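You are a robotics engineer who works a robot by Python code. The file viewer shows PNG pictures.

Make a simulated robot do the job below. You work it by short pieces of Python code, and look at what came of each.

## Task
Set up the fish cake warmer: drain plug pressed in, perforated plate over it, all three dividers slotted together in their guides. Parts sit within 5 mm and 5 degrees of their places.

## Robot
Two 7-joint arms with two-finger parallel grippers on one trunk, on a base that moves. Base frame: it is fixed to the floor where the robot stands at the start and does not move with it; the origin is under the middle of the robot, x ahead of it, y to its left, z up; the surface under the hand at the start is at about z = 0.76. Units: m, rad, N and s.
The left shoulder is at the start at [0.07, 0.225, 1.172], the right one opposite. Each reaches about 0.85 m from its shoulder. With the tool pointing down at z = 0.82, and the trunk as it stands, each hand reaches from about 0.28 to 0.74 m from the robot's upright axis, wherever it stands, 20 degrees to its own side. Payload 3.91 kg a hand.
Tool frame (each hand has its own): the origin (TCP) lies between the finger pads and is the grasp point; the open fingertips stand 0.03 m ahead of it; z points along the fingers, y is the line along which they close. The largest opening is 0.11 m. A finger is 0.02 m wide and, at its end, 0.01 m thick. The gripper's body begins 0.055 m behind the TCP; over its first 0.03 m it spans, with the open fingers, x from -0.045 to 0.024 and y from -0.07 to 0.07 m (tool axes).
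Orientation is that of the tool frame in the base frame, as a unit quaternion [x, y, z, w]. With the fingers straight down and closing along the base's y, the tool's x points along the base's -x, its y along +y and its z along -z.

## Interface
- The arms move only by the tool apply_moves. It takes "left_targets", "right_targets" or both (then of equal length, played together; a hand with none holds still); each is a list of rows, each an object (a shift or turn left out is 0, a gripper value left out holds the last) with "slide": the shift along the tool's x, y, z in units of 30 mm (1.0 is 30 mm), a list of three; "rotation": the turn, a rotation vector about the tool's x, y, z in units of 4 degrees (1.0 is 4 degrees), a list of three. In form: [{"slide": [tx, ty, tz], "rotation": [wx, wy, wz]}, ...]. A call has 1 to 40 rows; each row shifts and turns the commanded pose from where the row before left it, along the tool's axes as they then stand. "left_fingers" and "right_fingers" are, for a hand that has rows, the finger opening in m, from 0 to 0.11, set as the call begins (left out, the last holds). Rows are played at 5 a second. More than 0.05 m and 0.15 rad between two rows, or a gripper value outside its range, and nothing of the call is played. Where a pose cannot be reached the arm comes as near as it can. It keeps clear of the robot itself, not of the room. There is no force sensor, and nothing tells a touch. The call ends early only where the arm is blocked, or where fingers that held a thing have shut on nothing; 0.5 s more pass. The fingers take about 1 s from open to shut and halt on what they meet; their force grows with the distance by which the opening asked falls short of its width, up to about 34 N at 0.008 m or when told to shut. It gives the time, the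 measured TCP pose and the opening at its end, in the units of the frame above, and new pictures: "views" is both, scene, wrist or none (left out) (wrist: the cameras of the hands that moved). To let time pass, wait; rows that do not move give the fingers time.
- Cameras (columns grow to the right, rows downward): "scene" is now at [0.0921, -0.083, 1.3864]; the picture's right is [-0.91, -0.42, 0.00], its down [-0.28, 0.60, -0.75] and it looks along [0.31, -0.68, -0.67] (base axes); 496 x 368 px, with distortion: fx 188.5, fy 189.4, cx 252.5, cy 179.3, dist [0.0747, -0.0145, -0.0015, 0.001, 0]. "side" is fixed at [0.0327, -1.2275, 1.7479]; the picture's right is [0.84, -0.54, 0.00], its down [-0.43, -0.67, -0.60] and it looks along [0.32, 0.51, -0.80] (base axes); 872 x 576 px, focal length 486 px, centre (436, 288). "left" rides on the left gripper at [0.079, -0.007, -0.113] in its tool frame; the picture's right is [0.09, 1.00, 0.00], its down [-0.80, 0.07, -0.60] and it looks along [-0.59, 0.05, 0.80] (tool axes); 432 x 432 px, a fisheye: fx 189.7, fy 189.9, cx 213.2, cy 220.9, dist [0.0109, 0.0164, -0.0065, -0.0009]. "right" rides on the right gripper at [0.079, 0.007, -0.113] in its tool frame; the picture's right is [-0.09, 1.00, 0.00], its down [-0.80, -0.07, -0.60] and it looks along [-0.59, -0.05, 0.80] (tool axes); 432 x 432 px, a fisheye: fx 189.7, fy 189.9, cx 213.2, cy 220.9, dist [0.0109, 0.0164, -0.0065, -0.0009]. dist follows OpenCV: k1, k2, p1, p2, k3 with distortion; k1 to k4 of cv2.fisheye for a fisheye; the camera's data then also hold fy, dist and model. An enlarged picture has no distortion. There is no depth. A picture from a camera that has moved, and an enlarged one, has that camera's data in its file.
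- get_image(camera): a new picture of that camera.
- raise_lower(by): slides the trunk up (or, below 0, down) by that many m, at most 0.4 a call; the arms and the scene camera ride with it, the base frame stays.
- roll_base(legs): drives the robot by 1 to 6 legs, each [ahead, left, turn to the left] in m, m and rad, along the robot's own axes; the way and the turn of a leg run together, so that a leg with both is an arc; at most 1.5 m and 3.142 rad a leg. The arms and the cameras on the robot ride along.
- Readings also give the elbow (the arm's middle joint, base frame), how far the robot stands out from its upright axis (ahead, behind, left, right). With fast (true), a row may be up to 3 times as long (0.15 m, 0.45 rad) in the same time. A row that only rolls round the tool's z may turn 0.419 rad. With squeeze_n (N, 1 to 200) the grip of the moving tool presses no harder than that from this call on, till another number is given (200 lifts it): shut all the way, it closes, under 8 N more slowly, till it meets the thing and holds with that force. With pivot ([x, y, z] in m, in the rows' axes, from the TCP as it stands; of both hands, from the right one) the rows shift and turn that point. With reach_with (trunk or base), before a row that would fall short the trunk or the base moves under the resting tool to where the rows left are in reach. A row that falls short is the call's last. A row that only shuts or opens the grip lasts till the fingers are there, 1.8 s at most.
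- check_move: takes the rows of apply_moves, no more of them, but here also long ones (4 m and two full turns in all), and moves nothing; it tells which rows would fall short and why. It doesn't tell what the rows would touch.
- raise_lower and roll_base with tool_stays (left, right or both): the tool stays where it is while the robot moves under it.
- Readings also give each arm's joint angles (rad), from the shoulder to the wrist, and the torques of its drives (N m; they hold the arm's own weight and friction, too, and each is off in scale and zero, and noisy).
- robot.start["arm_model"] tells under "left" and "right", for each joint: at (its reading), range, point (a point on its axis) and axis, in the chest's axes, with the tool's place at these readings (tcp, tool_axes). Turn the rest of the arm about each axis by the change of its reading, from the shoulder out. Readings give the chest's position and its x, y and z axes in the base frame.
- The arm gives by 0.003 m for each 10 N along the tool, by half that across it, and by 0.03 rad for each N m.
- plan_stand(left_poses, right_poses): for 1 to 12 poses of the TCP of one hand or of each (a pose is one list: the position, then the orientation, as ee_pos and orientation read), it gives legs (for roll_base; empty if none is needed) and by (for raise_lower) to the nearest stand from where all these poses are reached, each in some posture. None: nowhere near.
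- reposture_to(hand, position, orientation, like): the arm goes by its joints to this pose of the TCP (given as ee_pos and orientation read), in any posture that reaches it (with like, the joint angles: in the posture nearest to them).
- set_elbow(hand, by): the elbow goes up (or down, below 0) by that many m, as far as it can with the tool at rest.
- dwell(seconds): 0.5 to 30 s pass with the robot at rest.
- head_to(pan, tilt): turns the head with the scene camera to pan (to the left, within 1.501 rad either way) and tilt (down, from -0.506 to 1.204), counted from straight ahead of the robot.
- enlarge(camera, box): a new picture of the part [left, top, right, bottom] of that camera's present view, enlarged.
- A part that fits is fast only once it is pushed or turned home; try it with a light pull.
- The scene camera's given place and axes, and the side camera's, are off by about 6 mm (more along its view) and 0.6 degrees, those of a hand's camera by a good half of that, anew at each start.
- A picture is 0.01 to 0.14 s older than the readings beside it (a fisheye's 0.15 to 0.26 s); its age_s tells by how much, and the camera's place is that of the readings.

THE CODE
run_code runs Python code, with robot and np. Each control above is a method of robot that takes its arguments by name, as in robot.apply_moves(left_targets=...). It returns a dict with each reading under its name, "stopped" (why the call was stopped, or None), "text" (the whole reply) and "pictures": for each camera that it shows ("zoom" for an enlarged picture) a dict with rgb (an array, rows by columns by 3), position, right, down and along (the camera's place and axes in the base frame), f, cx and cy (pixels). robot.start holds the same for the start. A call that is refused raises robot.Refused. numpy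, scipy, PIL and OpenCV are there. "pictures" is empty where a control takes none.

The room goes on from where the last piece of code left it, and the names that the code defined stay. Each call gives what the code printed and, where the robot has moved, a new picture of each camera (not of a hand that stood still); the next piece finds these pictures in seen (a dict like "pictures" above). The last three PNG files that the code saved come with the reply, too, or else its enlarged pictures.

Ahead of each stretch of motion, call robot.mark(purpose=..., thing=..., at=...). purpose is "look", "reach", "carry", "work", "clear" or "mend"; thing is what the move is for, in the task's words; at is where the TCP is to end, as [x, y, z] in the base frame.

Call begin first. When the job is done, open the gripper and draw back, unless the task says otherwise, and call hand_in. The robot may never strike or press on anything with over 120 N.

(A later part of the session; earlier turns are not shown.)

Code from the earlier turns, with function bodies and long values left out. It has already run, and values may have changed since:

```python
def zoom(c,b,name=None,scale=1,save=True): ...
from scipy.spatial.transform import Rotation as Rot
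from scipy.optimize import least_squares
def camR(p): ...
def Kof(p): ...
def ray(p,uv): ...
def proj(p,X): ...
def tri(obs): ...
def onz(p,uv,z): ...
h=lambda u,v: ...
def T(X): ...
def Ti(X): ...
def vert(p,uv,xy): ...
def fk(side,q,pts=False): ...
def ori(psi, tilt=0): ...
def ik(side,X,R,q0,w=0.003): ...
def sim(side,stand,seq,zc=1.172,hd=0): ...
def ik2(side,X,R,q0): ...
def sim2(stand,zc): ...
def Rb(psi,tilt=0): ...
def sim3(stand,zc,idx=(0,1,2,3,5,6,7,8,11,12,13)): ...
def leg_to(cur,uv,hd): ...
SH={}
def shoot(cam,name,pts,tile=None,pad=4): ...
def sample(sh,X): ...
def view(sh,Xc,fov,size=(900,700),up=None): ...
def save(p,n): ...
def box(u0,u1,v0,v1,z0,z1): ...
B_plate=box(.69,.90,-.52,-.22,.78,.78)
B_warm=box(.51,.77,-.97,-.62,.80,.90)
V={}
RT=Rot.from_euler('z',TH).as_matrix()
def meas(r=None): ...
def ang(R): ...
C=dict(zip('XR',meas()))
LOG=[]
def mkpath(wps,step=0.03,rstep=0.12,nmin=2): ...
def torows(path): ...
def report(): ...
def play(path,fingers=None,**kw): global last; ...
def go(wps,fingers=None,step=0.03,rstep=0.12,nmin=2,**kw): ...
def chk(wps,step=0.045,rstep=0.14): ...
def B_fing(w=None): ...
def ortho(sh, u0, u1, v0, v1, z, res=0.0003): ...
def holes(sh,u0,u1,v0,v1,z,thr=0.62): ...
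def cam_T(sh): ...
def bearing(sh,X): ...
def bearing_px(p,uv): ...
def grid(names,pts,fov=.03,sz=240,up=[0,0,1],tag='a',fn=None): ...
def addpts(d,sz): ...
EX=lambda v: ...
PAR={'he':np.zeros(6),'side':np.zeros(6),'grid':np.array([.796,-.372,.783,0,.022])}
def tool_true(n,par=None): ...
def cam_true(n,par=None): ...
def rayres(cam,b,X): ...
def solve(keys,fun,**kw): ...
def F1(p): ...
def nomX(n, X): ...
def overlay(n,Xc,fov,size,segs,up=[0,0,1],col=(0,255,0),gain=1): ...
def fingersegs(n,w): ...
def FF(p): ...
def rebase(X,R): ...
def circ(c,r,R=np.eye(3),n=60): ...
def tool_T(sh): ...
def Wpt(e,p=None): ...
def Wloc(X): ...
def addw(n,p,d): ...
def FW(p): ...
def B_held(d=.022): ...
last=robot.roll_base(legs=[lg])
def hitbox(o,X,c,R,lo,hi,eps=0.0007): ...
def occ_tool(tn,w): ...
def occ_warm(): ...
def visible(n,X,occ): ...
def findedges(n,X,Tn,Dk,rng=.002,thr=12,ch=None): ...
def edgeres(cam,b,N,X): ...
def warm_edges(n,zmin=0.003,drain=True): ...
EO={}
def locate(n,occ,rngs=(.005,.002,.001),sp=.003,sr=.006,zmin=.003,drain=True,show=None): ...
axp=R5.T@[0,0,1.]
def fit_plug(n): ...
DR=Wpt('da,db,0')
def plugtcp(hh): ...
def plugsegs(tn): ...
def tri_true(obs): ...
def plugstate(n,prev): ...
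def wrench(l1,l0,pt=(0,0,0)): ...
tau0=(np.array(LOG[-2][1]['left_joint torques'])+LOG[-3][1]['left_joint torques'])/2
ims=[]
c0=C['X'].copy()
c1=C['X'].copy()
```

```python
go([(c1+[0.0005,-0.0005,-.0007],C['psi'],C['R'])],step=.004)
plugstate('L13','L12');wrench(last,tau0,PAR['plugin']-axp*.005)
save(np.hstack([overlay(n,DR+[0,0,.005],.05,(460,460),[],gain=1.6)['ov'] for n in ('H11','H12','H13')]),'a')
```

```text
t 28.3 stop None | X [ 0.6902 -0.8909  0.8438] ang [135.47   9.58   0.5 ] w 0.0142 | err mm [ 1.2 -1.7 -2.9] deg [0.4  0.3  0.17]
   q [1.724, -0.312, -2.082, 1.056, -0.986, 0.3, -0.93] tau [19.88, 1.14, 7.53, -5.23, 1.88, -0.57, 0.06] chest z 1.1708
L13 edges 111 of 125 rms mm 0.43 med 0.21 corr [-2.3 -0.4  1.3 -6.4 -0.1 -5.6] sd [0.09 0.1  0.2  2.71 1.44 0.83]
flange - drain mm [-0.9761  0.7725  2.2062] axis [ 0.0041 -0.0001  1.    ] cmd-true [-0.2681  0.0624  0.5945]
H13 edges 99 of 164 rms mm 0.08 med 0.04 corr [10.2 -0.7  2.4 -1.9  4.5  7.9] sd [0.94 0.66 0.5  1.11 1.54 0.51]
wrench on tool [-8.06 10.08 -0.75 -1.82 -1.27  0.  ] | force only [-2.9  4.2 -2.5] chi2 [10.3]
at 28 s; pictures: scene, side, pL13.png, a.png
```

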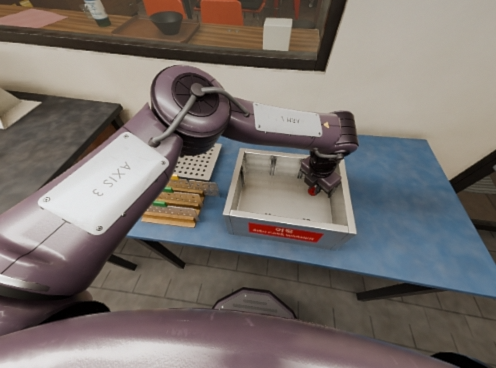

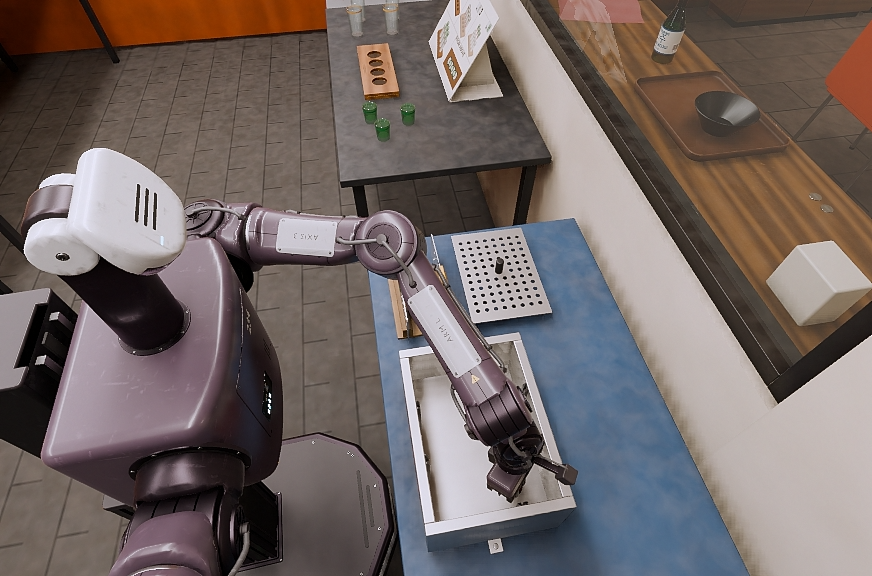

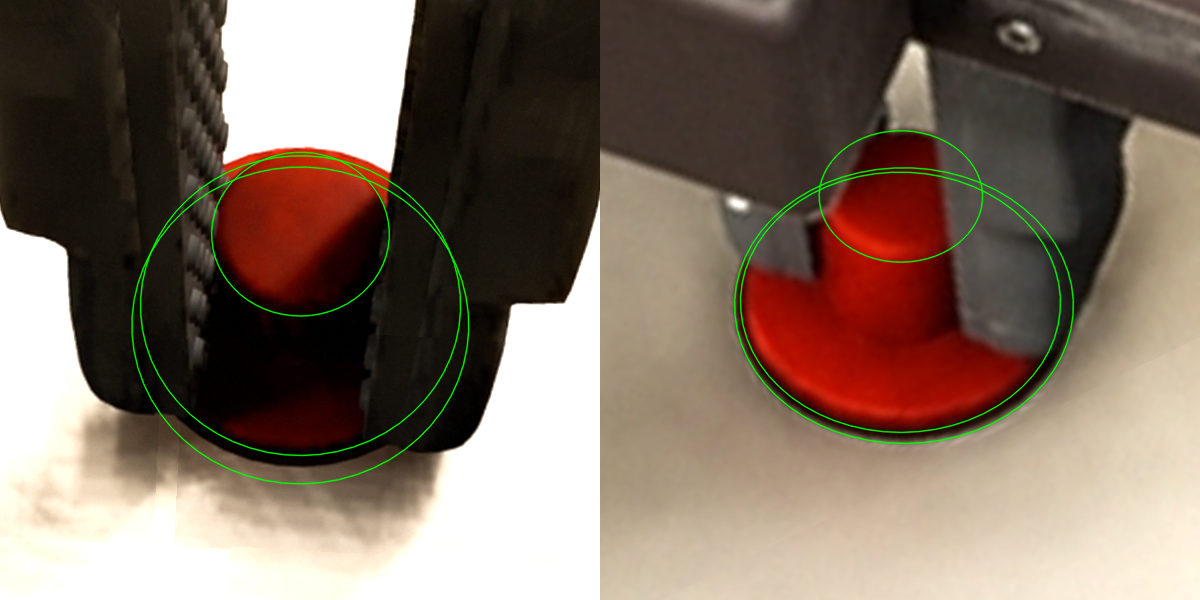

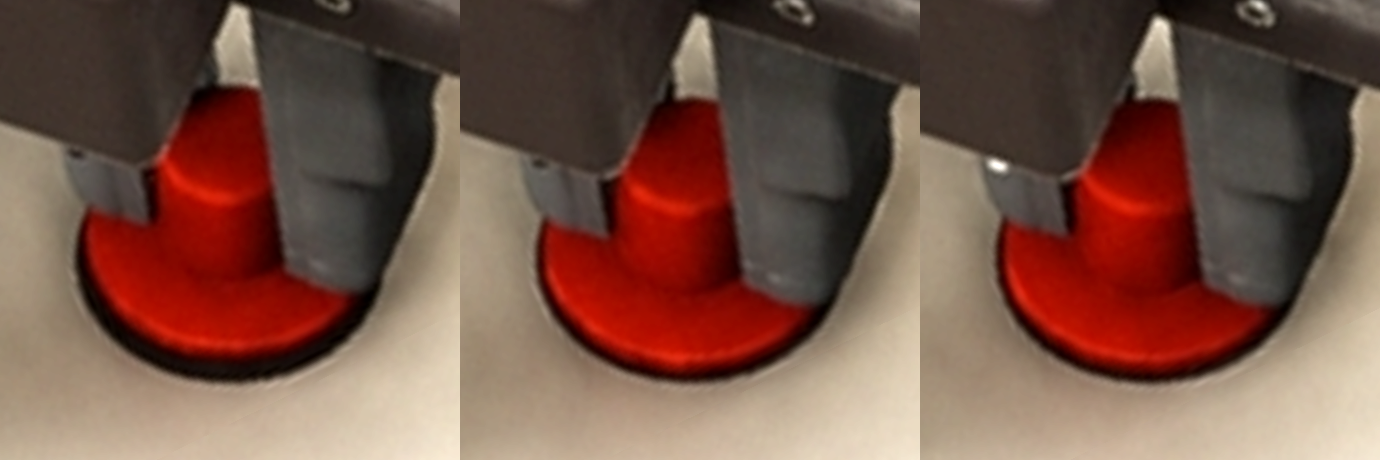

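```python
go([(c1+[0.0005,-0.0005,.0011],C['psi'],C['R'])],step=.004)
plugstate('L14','L12');wrench(last,tau0,PAR['plugin']-axp*.005)
save(np.hstack([overlay(n,DR+[0,0,.005],.05,(460,460),[],gain=1.6)['ov'] for n in ('H12','H13','H14')]),'a')
```

```text
t 28.9 stop None | X [ 0.6902 -0.8909  0.8438] ang [135.47   9.58   0.5 ] w 0.0142 | err mm [ 1.2 -1.7 -4.7] deg [0.4  0.3  0.17]
   q [1.724, -0.311, -2.08, 1.061, -0.986, 0.298, -0.929] tau [20.35, 2.37, 7.93, -4.25, 1.49, -0.43, 0.08] chest z 1.171
L14 edges 108 of 125 rms mm 0.43 med 0.13 corr [-1.7 -1.1 -0.   1.6 -3.6 -0.9] sd [0.08 0.1  0.23 3.03 1.49 0.94]
flange - drain mm [-0.2417  0.3107  0.8578] axis [ 0.0006 -0.0078  1.    ] cmd-true [-0.8854  0.7843  3.7429]
H14 edges 101 of 166 rms mm 0.15 med 0.05 corr [10.2 -0.7  2.4 -1.9  4.5  8.1] sd [0.96 0.64 0.48 1.08 1.54 0.49]
wrench on tool [-0.07  1.15 -5.06  0.45  0.34  0.04] | force only [-1.4  2.7 -4.5] chi2 [2.]
at 29 s; pictures: scene, side, pL14.png, a.png
```

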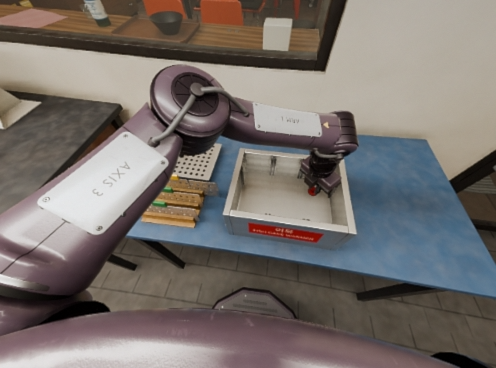

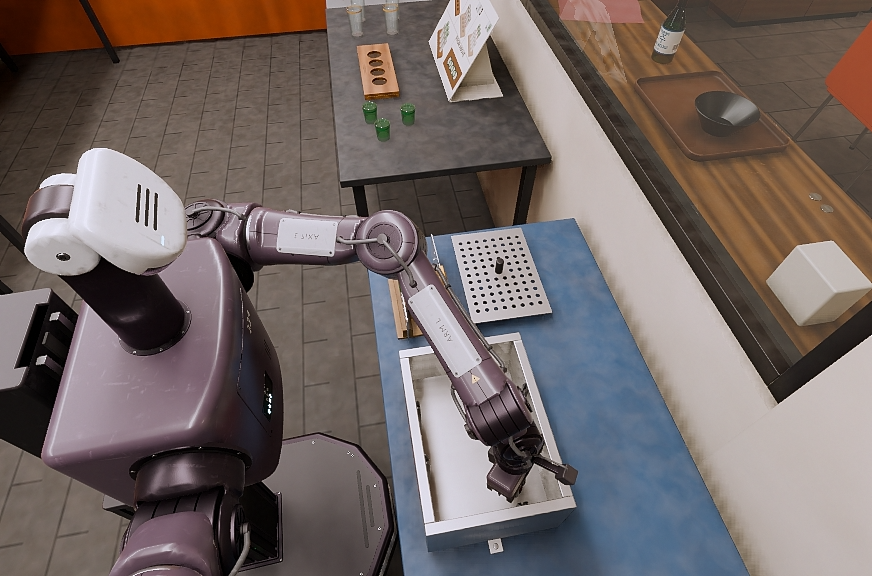

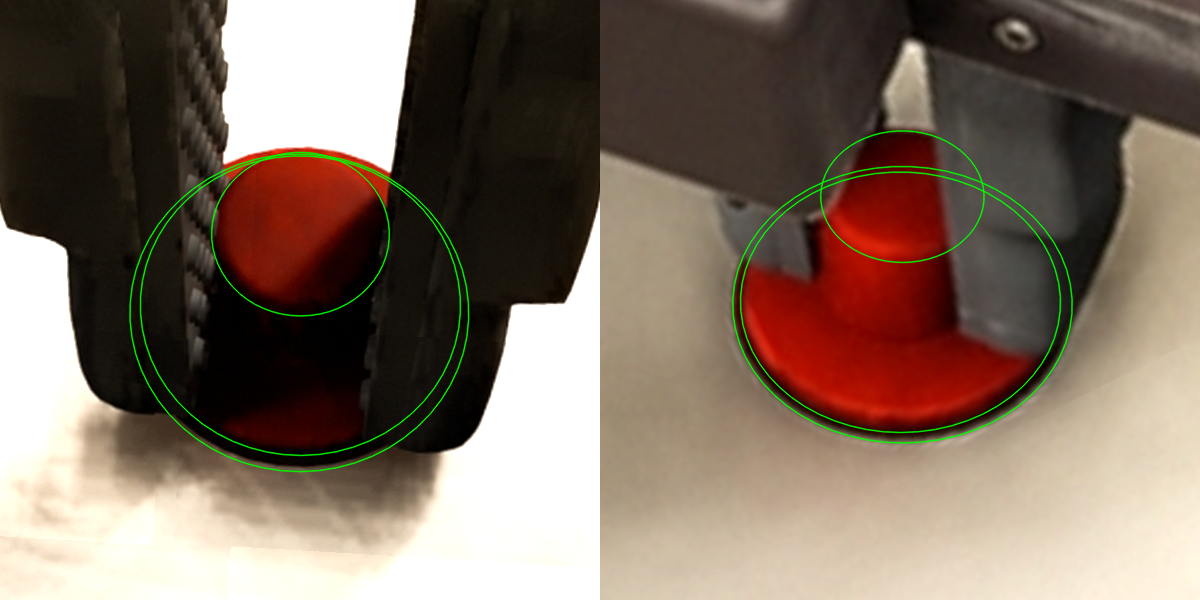

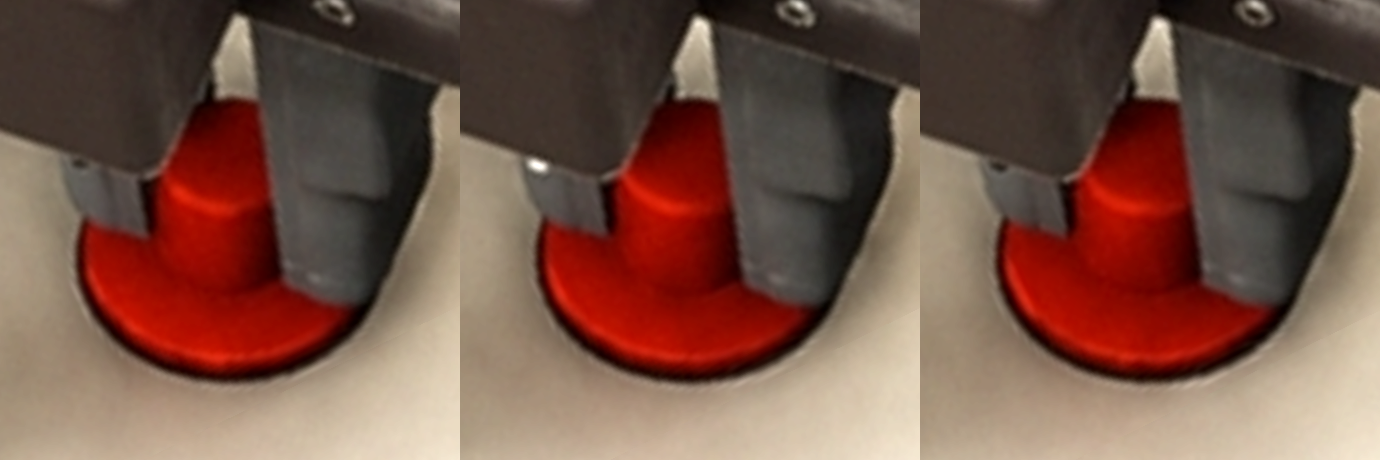

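```python
KN=PAR['grid'][:3].copy()
robot.mark(purpose='clear',thing='drain plug',at=Ti(C['X']+[-.015,.03,.12]).tolist())
go([(C['X']+[0,0,-.002],C['psi'],C['R'])],fingers=0.045,nmin=4)
wps=[(C['X']+[-.008,.010,.05],135,10),([.69,-.80,.975],125,7),([.74,-.60,.985],108,3),([KN[0],KN[1]-.02,.915],90,0),([KN[0],KN[1],.865],90,0),([KN[0],KN[1],.838],90,0)]
chk(wps+[([KN[0],KN[1],.82],90,0),([KN[0],KN[1],.9],90,0),([.76,-.42,1.0],90,0),([.64,-.795,.99],90,0)])
```

```text
t 30.5 stop None | X [ 0.6924 -0.891   0.8436] ang [135.59   9.87   0.73] w 0.0452 | err mm [ 3.4 -1.8 -2.9] deg [0.03 0.25 0.24]
   q [1.723, -0.307, -2.079, 1.058, -0.979, 0.298, -0.93] tau [17.45, 1.44, 6.12, -3.24, 0.41, -0.12, 0.05] chest z 1.1711
every row is in reach
at 31 s; pictures: scene, left, side
```

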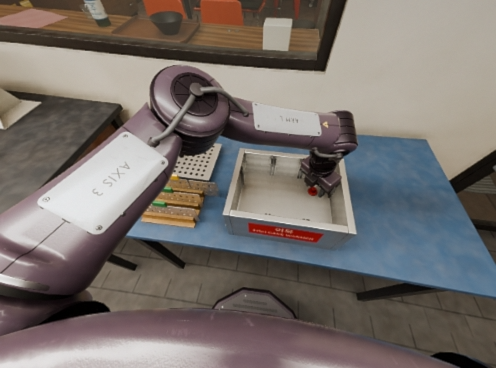

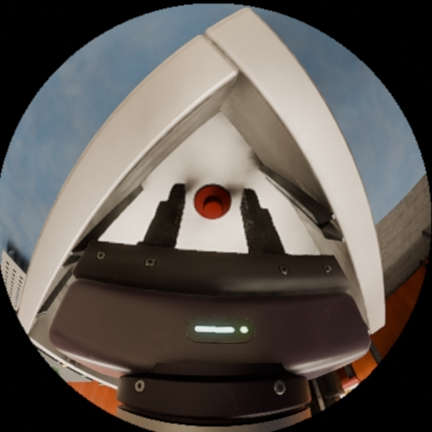

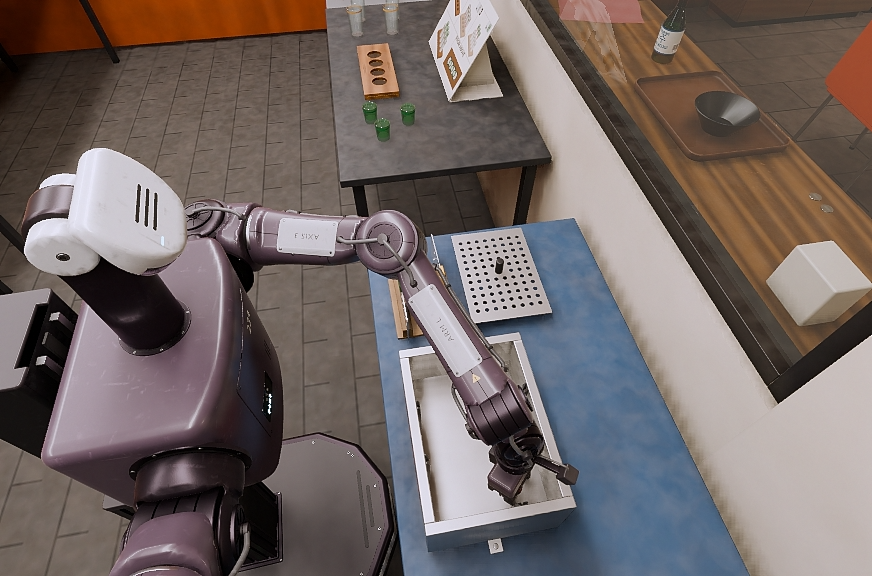

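```python
robot.mark(purpose='reach',thing='perforated plate',at=Ti([KN[0],KN[1],.821]).tolist())
go(wps,step=.04)
shoot('left','L15',[B_plate],tile=(72,72));shoot('side','S15',[B_warm,B_plate])
def fit_grid(n,X0,R0p,pitch=None):
    """pose of the plate (grid centre on its top) as camera n (true pose as known) sees it"""
    pitch=pitch or PAR['grid'][4];c=nomX(n,X0)
    pts,im=holes(SH[n],c[0]-.11,c[0]+.11,c[1]-.155,c[1]+.155,c[2])
    b=bearing(SH[n],pts);o,Rc=cam_true(n);d=b@Rc.T;nz=R0p[:,2];Xp=o+d*(((X0-o)@nz)/(d@nz))[:,None];l=(Xp-X0)@R0p
    ij=np.c_[np.round(l[:,0]/pitch+3.5)-3.5,np.round(l[:,1]/pitch)];G=np.c_[ij*pitch,np.zeros(len(ij))]
    s=least_squares(lambda e:rayres((o,Rc),b,X0+e[:3]+G@(EX(e[3:])@R0p).T).ravel()/.0002,np.zeros(6),x_scale=1e-3,loss='cauchy')
    print(n,'holes',len(ij),'rms',(s.fun.std()*.2).round(2),'shift',(s.x*1e3).round(1));GO2[n]=(ij,b)
    return X0+s.x[:3],EX(s.x[3:])@R0p,im
GO2={}
PAR['nL15']=np.array([-.002,-.001,0,0,0,0]);RG=EX([0,0,PAR['grid'][3]])
Xp,Rpl,im=fit_grid('L15',KN,RG);save(im,'a')
X,R=tool_true('L15');print('plate in tool',R.T@(Xp-X),Rot.from_matrix(ori(90).T.T@R.T@Rpl).as_rotvec(degrees=True))
def settrue(n,X,R):
    X0,R0_=tool_T(SH[n]);PAR['n'+n]=np.r_[X-X0,Rot.from_matrix(R@R0_.T).as_rotvec()]
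D=RG@Rpl.T;settrue('L15',KN+D@(X-Xp),D@R);print(PAR['nL15']*1e3,tool_true('L15')[0],ang(tool_true('L15')[1]),C['X'])
save(np.hstack([overlay('S15',DR,.06,(600,600),[])['ov'],overlay('L15',KN+[0,0,.025],.1,(600,600),[circ(KN,.01),circ(KN+[0,0,.045],.01)],gain=1.5)['ov'],overlay('S0',KN+[0,0,.025],.1,(600,600),[circ(KN,.01),circ(KN+[0,0,.045],.01)])['ov']]),'b')
```

```text
t 35.4 stop None | X [ 0.7922 -0.3699  0.832 ] ang [90.57  0.29  0.19] w 0.0452 | err mm [-1.3  0.3 -6. ] deg [-0.29  0.19  0.57]
   q [1.71, 0.445, -2.402, 0.817, -1.035, 0.606, -2.695] tau [20.32, -0.5, 3.91, -4.34, 0.18, 0.01, 0.14] chest z 1.1722
L15 holes 53 rms 0.03 shift [-2.1 -2.2  0.9  0.8  1.1 -1.4]
plate in tool [0.0015 0.     0.0477] [ 0.3536 -0.1272 -0.8722]
[ 0.053   1.2243 -0.8731 -0.7954 -1.1023  1.3675] [ 0.7936 -0.3684  0.8329] [90.678   0.3526  0.1299] [ 0.7935 -0.3702  0.838 ]
at 35 s; pictures: scene, left, side, a.png, b.png
```

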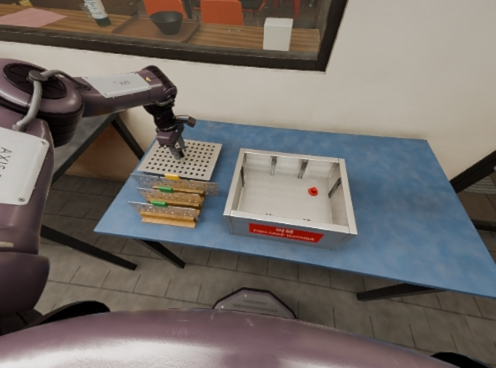

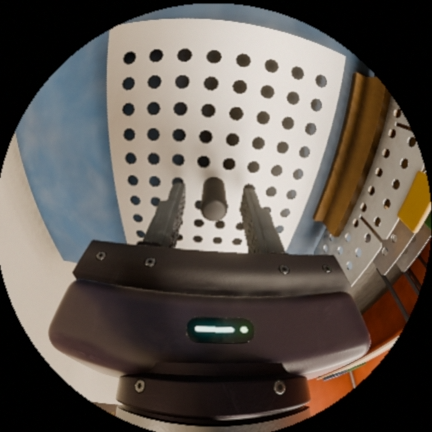

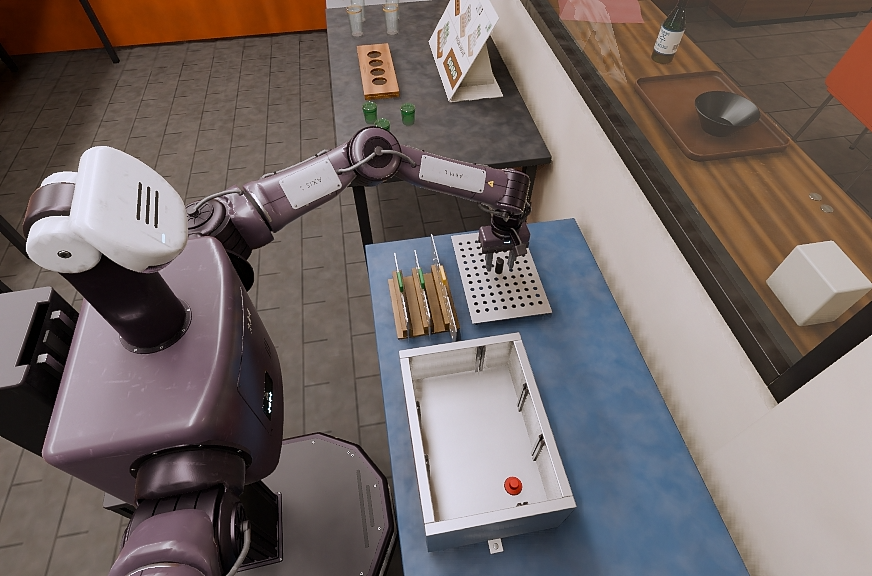

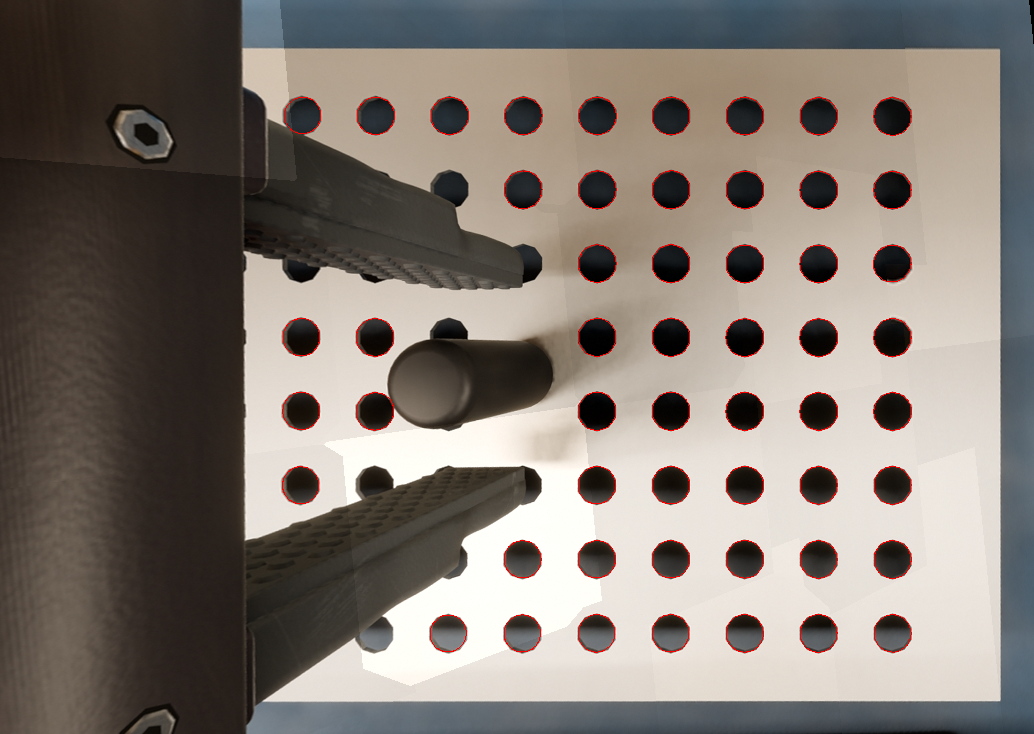

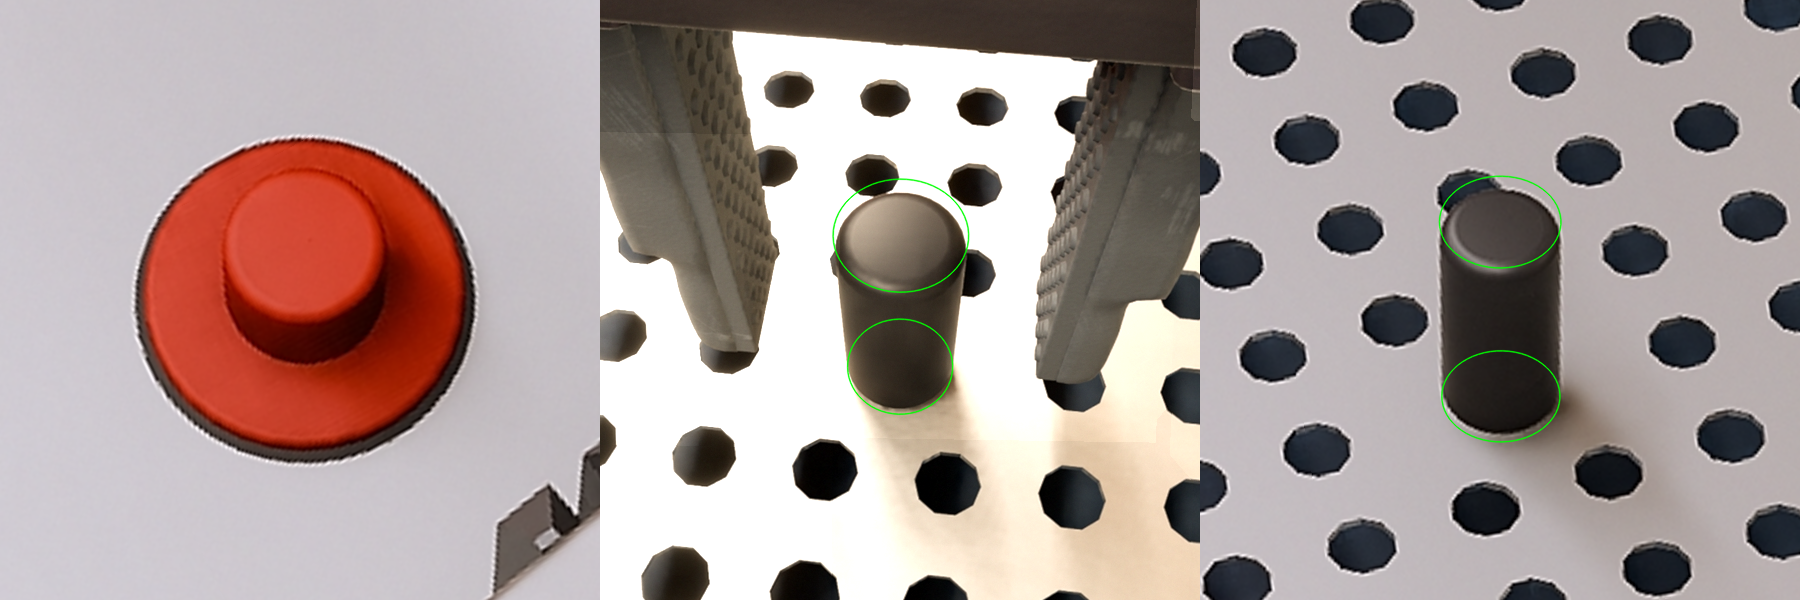

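```python
rebase(*tool_true('L15'))
go([([KN[0],KN[1],.823],90.5,0)],nmin=2)
go([(C['X'],C['psi'],C['R'])],fingers=0.0,nmin=1)
shoot('left','L16',[B_plate],tile=(72,72));PAR['nL16']=PAR['nL15']*[1,1,1,0,0,0]
Xp,Rpl,im=fit_grid('L16',KN,RG)
X,R=tool_true('L16');PIN=(R.T@(Xp-X),R.T@Rpl);print('plate in tool',PIN[0],Rot.from_matrix(ori(90)@PIN[1]).as_rotvec(degrees=True))
D=RG@Rpl.T;settrue('L16',KN+D@(X-Xp),D@R);print(tool_true('L16')[0])
assert last['left_gripper_width']>.015
WC=Wpt('0,0,0');RW=EX([0,0,PAR['wp'][3]])
robot.mark(purpose='carry',thing='perforated plate',at=Ti(WC+[0,0,.063]).tolist())
rebase(*tool_true('L16'))
go([(C['X']+[0,0,.06],90.5,0),([.78,-.385,.96],90.5,0),([.745,-.46,1.005],90.7,0)],step=.03)
def plate_in_hand(n,show=None):
    global PIN
    X,R=tool_true(n);Xp,Rpl,im=fit_grid(n,X+R@PIN[0],R@PIN[1]);PIN=(R.T@(Xp-X),R.T@Rpl)
    print('plate in tool',PIN[0],Rot.from_matrix(ori(90)@PIN[1]).as_rotvec(degrees=True))
    if show: save(im,show)
def B_pl():
    X,R=meas();c=X+R@PIN[0];return box(c[0]-.1,c[0]+.1,c[1]-.145,c[1]+.1,c[2],c[2])
shoot('left','L17',[B_pl()],tile=(72,72));plate_in_hand('L17','a')
```

```text
t 36.2 stop None | X [ 0.7928 -0.3728  0.824 ] ang [90.41 -0.29 -0.19] w 0.0452 | err mm [-0.7 -2.6  1. ] deg [ 0.29 -0.19 -0.09]
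   q [1.693, 0.44, -2.398, 0.819, -1.018, 0.583, -2.684] tau [20.73, -1.01, 3.73, -4.72, 0.06, 0.06, 0.06] chest z 1.1722
t 37.4 stop None | X [ 0.7923 -0.3727  0.8244] ang [90.41 -0.25 -0.03] w 0.0196 | err mm [-1.2 -2.5  1.4] deg [ 0.25 -0.03 -0.09]
   q [1.695, 0.442, -2.398, 0.824, -1.021, 0.581, -2.684] tau [20.92, -1.9, 4.28, -3.66, -0.02, 0.33, 0.13] chest z 1.1722
L16 holes 55 rms 0.03 shift [-0.5  0.9  1.3 -0.3  2.9 -1.6]
plate in tool [-0.0008 -0.      0.0381] [-0.2844  0.1507 -0.4882]
[ 0.7934 -0.3712  0.8233]
t 39.8 stop None | X [ 0.7441 -0.4603  1.0075] ang [90.73 -0.03  0.25] w 0.0196 | err mm [-0.9 -0.3  2.5] deg [0.03 0.25 0.03]
   q [2.15, 0.529, -2.264, 1.309, -1.342, 0.571, -2.506] tau [21.55, -1.91, 7.7, -4.58, -0.05, -0.03, 0.04] chest z 1.1709
L17 holes 36 rms 0.05 shift [-0.   0.  -0.5 -2.4  2.1  0.7]
plate in tool [-0.0008  0.      0.0385] [-0.4224  0.2731 -0.4472]
at 40 s; pictures: scene, left, side, a.png
```

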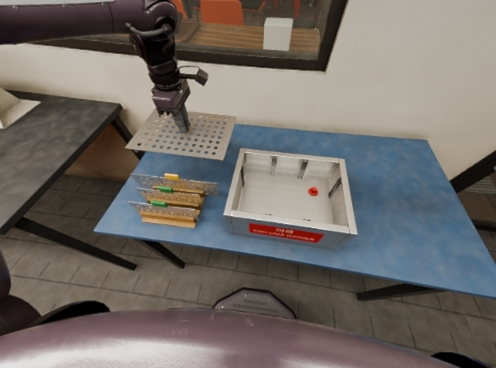

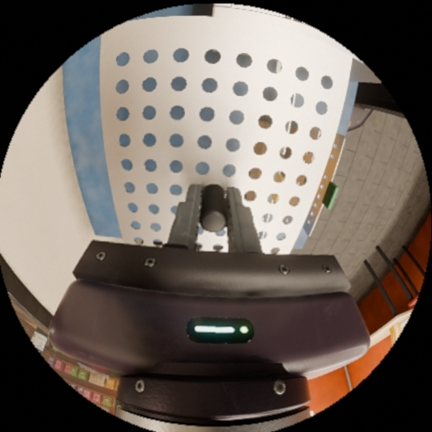

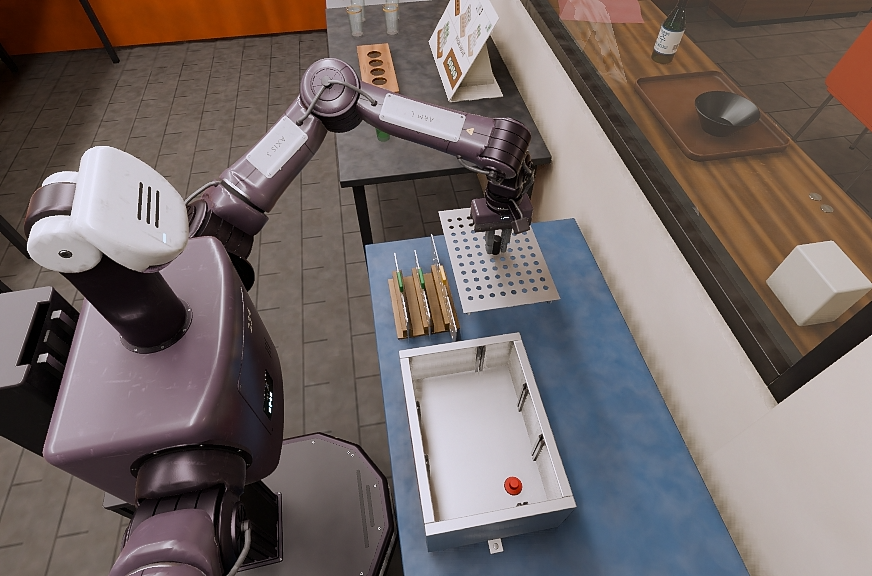

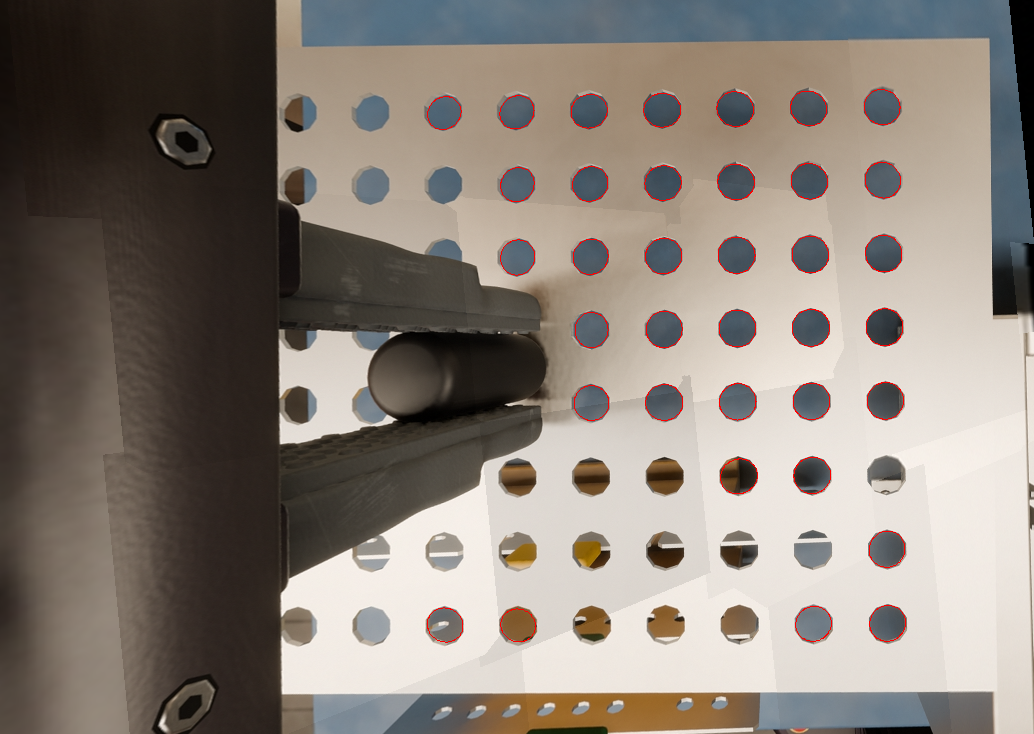

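```python
def platetcp(zz,d=(0,0)):
    R=RW@PIN[1].T;return (Wpt([d[0],d[1],zz])-R@PIN[0],91,R)
go([(np.array([.675,-.66,1.0]),91,platetcp(0)[2]),platetcp(.143),platetcp(.111)],step=.035)
tauP=np.array(last['left_joint torques'])
shoot('left','L18',[B_warm],tile=(72,72));shoot('side','S18',[B_warm]);shoot('scene','H18',[box(.51,.77,-.97,-.62,.76,.92)])
PAR['nH18']=PAR['nH8'].copy()
for n in ['L18','S18','H18']:
    V['w'+n]=view(SH[n],nomX(n,WC+[0,0,.1]+([0,-.05,0] if n[0]=='L' else np.zeros(3))),.40,(1300,1000),up=[1,0,0]);save(V['w'+n],'w'+n)
```

```text
t 42.9 stop None | X [ 0.6378 -0.7969  0.9611] ang [90.83 -0.32 -0.35] w 0.0196 | err mm [-1.2 -0.2  1.5] deg [-0.1  -0.08 -0.16]
   q [2.049, -0.042, -1.963, 1.501, -1.196, 0.497, -1.635] tau [19.27, 3.81, 8.31, -4.65, -0.02, 0.18, 0.07] chest z 1.1713
at 43 s; pictures: scene, left, side, wL18.png, wS18.png, wH18.png
```

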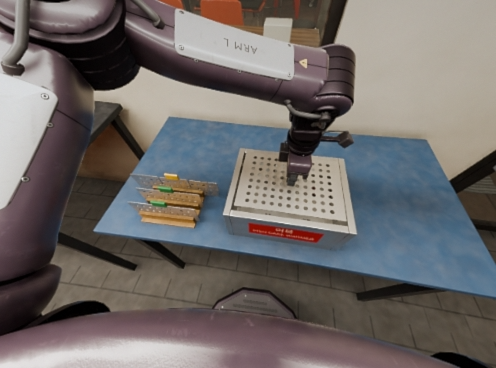

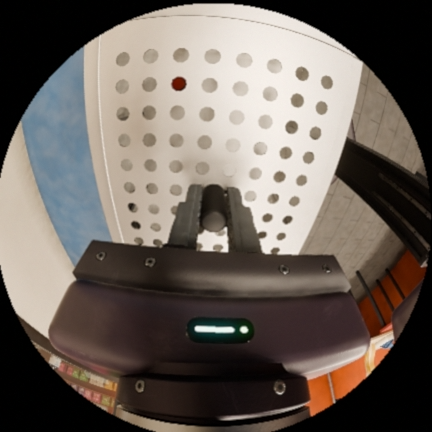

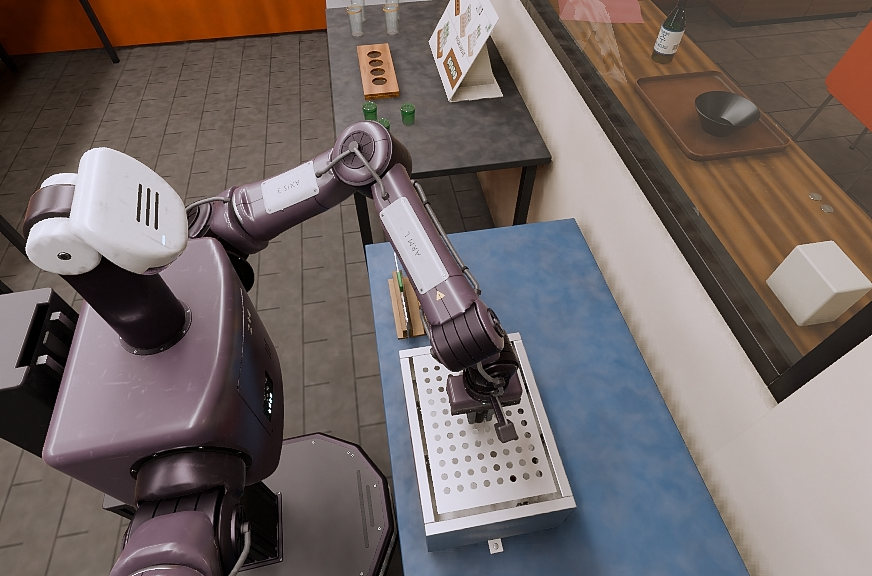

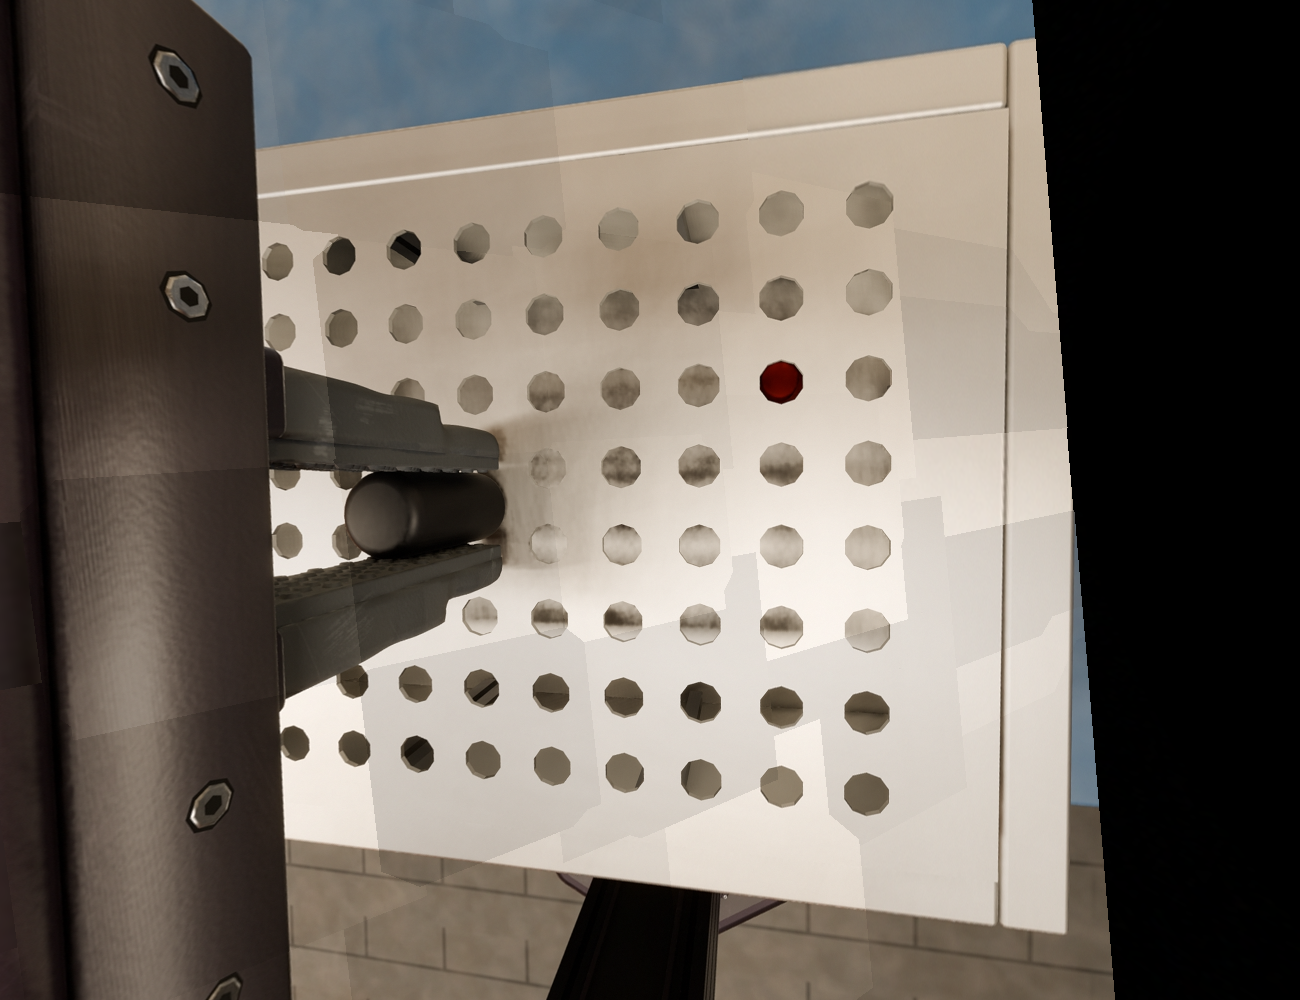

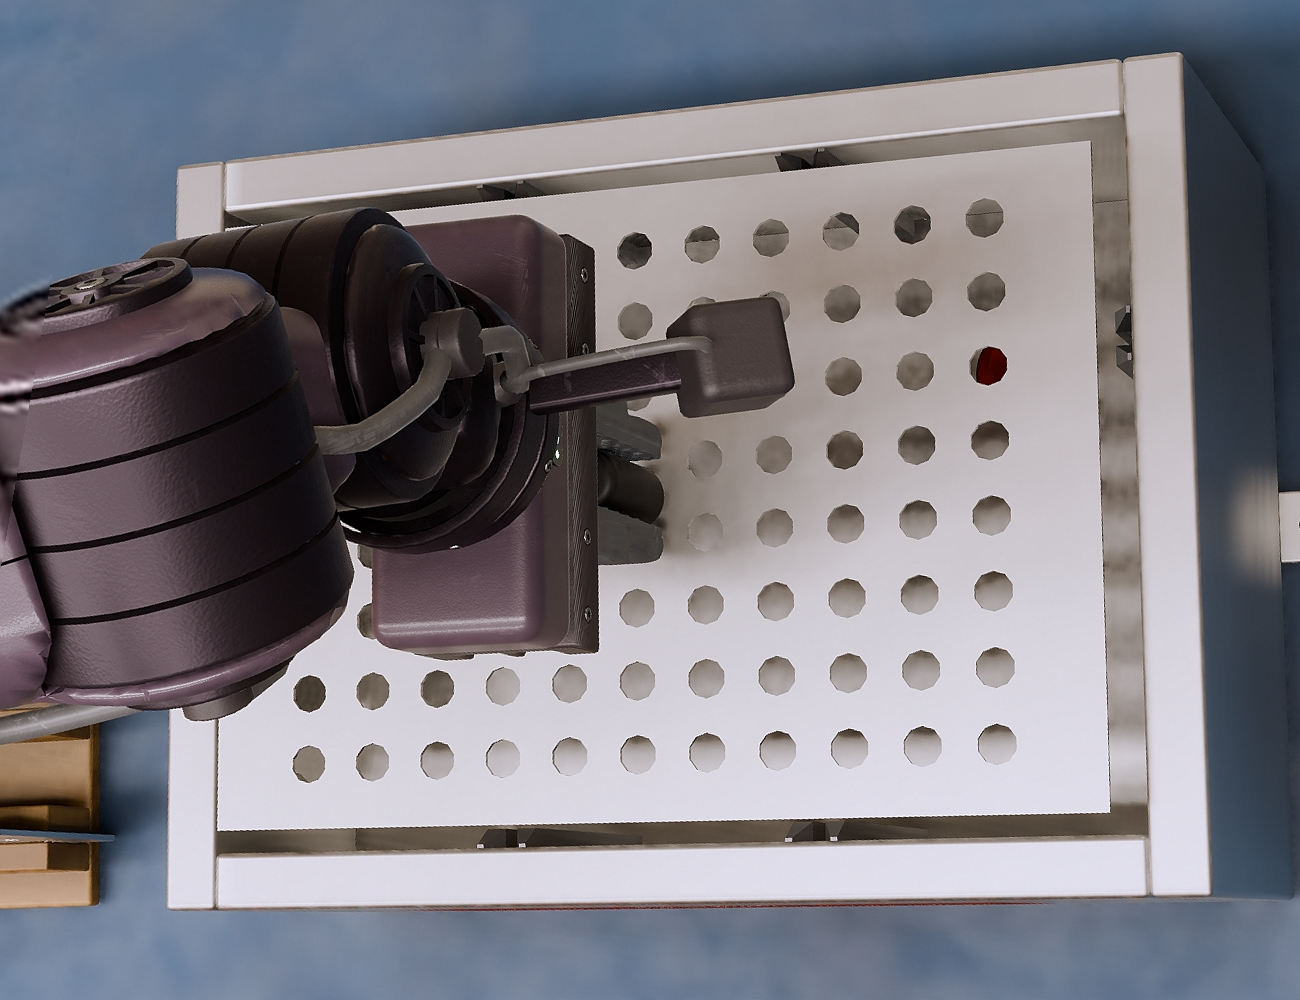

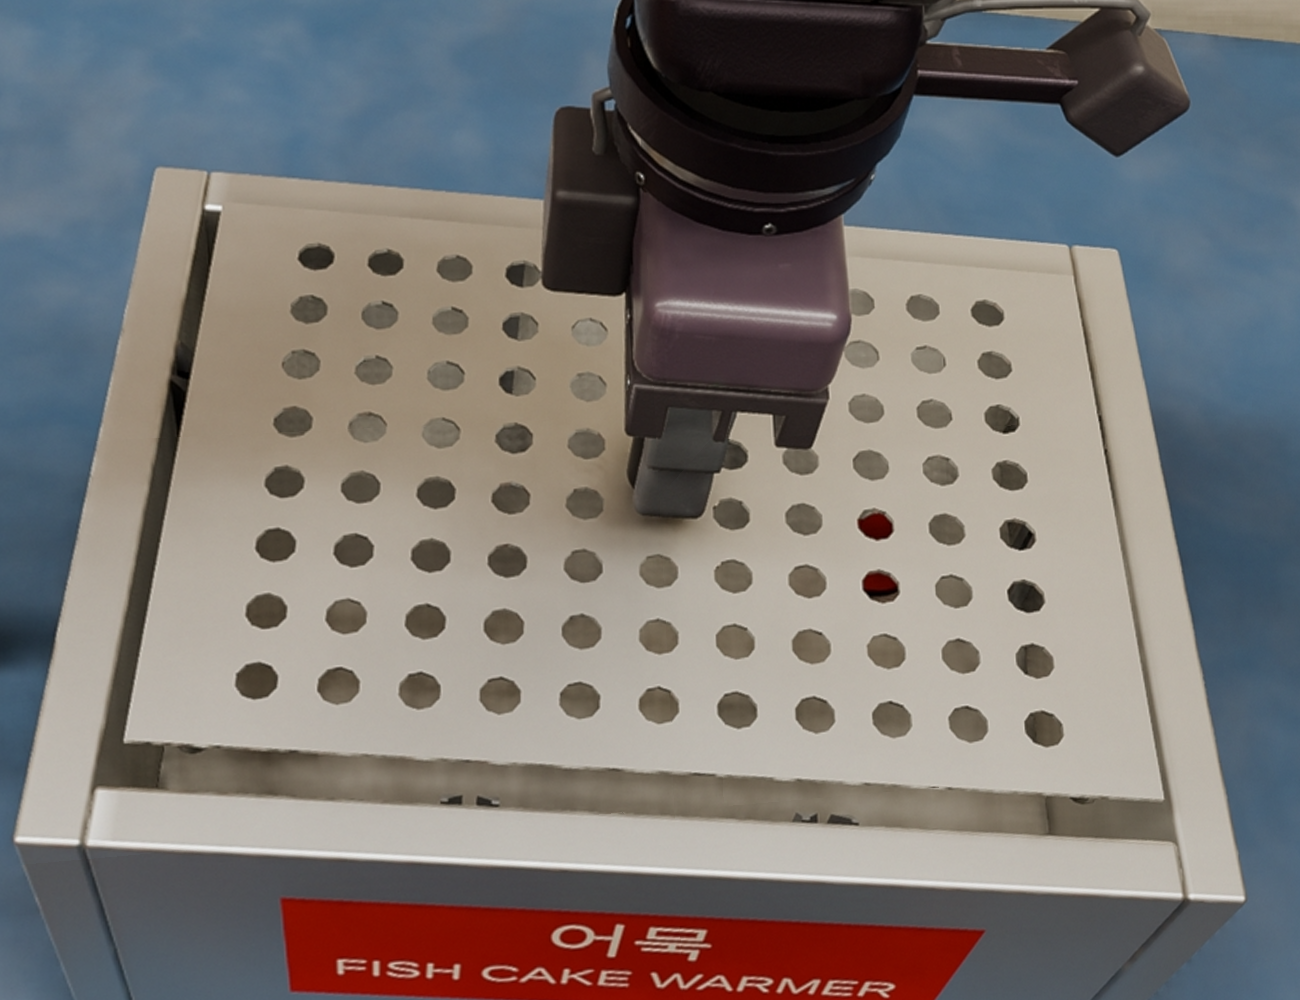

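```python
def wedges(n,occ,rng=.001,zmin=.003,drain=True):
    Lp,Tn,Dk=warm_edges(n,zmin,drain);X=Wpt(Lp);Xv=X+np.where(Lp[:,2:]>.095,[0,0,.002],0)
    v=visible(n,Xv,occ+occ_warm());Lp,Tn,Dk=Lp[v],Tn[v]@RW.T,Dk[v]@RW.T
    i,b,N=findedges(n,Wpt(Lp),Tn,Dk,rng,ch=[.7,.3,0]);return Lp[i],b,N
Lp,b,N=wedges('S0',[]);e=edgeres(cam_true('S0'),b,N,Wpt(Lp));print('side vs warmer',len(e),np.median(abs(e))*1e3,np.linalg.lstsq(N[:,:2],e*1e3,rcond=None)[0])
def occ_plate(tn):
    X,R=tool_true(tn);return [(X+R@PIN[0],R@PIN[1],[-.1,-.145,-.002],[.1,.145,.001])]
def plate_ext(k):
    ln,sn,hn='L%d'%k,'S%d'%k,'H%d'%k
    PAR['n'+hn]=PAR['nH8'].copy();h0=PAR['nH8'].copy();occ=occ_tool(ln,.02)
    Lp,b,N=wedges(hn,occ+occ_plate(ln),.0015,zmin=.03,drain=False)
    s,_=solve(['n'+hn],lambda p:np.r_[edgeres(cam_true(hn,p),b,N,Wpt(Lp))/.0003,(p['n'+hn]-h0)/np.r_[[.001]*3,[.001]*3]],loss='cauchy');print('head',len(b),((PAR['n'+hn]-h0)*1e3).round(1))
    X,R=tool_true(ln);X0,R0p=X+R@PIN[0],R@PIN[1];e0=np.zeros(6);E=[]
    for sg in (-1,1):
        E+=[([sg*.097,q,0],[0,1,0],[sg,0,0]) for q in np.arange(-.135,.136,.006)]+[([q,sg*.142,0],[1,0,0],[0,sg,0]) for q in np.arange(-.09,.091,.006)]
    for i in np.arange(-3.5,4):
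        for j in range(-5,6):
            if abs(i)<1 and j==0: continue
            for a in np.radians(np.arange(18,360,72)+36*(j%2)): E.append(([i*.02205+.0055*np.cos(a),j*.02205+.0055*np.sin(a),0],[-np.sin(a),np.cos(a),0],[-np.cos(a),-np.sin(a),0]))
    G,Tn,Dk=[np.array([x[i] for x in E],float) for i in range(3)]
    for rng in (.003,.0015,.0008):
        Rc=EX(e0[3:])@R0p;Xw=X0+e0[:3]+G@Rc.T;ob=[]
        for n in (sn,hn):
            v=visible(n,Xw,occ+occ_warm()+[(X,R,[-.06,-.06,-.3],[.06,.06,-.1])]);i,b,N=findedges(n,Xw[v],Tn[v]@Rc.T,Dk[v]@Rc.T,rng);ob.append((n,G[v][i],b,N))
        s=least_squares(lambda e:np.concatenate([edgeres(cam_true(n),b,N,X0+e[:3]+g@(EX(e[3:])@R0p).T)/(rng/4) for n,g,b,N in ob]+[e/.005]),e0,x_scale=1e-3,loss='cauchy');e0=s.x
    Xp,Rc=X0+e0[:3],EX(e0[3:])@R0p
    print('edges',[len(o[1]) for o in ob],'med',np.median(abs(s.fun))*rng/4*1e3,'corr',(e0*1e3).round(1))
    print('plate in warmer mm',(Wloc(Xp)*1e3).round(2),'deg',Rot.from_matrix(RW.T@Rc).as_rotvec(degrees=True).round(2))
    Rt=Rc@PIN[1].T;settrue(ln,Xp-Rt@PIN[0],Rt);return Xp,Rc
Xp,Rc=plate_ext(18)
for a,b_ in [((1110,812),(1163,799)),((1091,141),(1075,275)),((218,831),(125,741))]:
    X,r=tri_true([('S18',V['wS18'],a),('H18',V['wH18'],b_)]);print(Wloc(X)*1e3,r*1e3)
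rim=[Wpt([a*.123,b*.168,.1]) for a,b in [(1,1),(1,-1),(-1,-1),(-1,1),(1,1)]];rim2=[Wpt([a*.105,b*.15,.1]) for a,b in [(1,1),(1,-1),(-1,-1),(-1,1),(1,1)]]
pe=[Xp+Rc@[a*.097,b*.142,0] for a,b in [(1,1),(1,-1),(-1,-1),(-1,1),(1,1)]]
save(overlay('L18',WC+[0,-.06,.1],.36,(1300,1100),[rim,rim2,pe],up=[1,0,0])['ov'],'a')
```

```text
side vs warmer 211 0.3664348280667133 [-0.4086 -0.0491]
head 68 [-0.3  0.1 -0.1  0.4 -0.4 -0.6]
edges [346, 438] med 0.14880338540922955 corr [-0.3 -0.7  0.5  4.6  0.4  0.4]
plate in warmer mm [ -1.65  -0.71 113.97] deg [ 0.16  0.19 -0.12]
[ -98.9869 -142.5292  113.4815] [0.3697 0.3697]
[  94.9911 -143.4876  113.8438] [0.0295 0.0295]
[-98.7513 141.0143 114.7391] [0.0338 0.0338]
at 43 s; pictures: a.png
```

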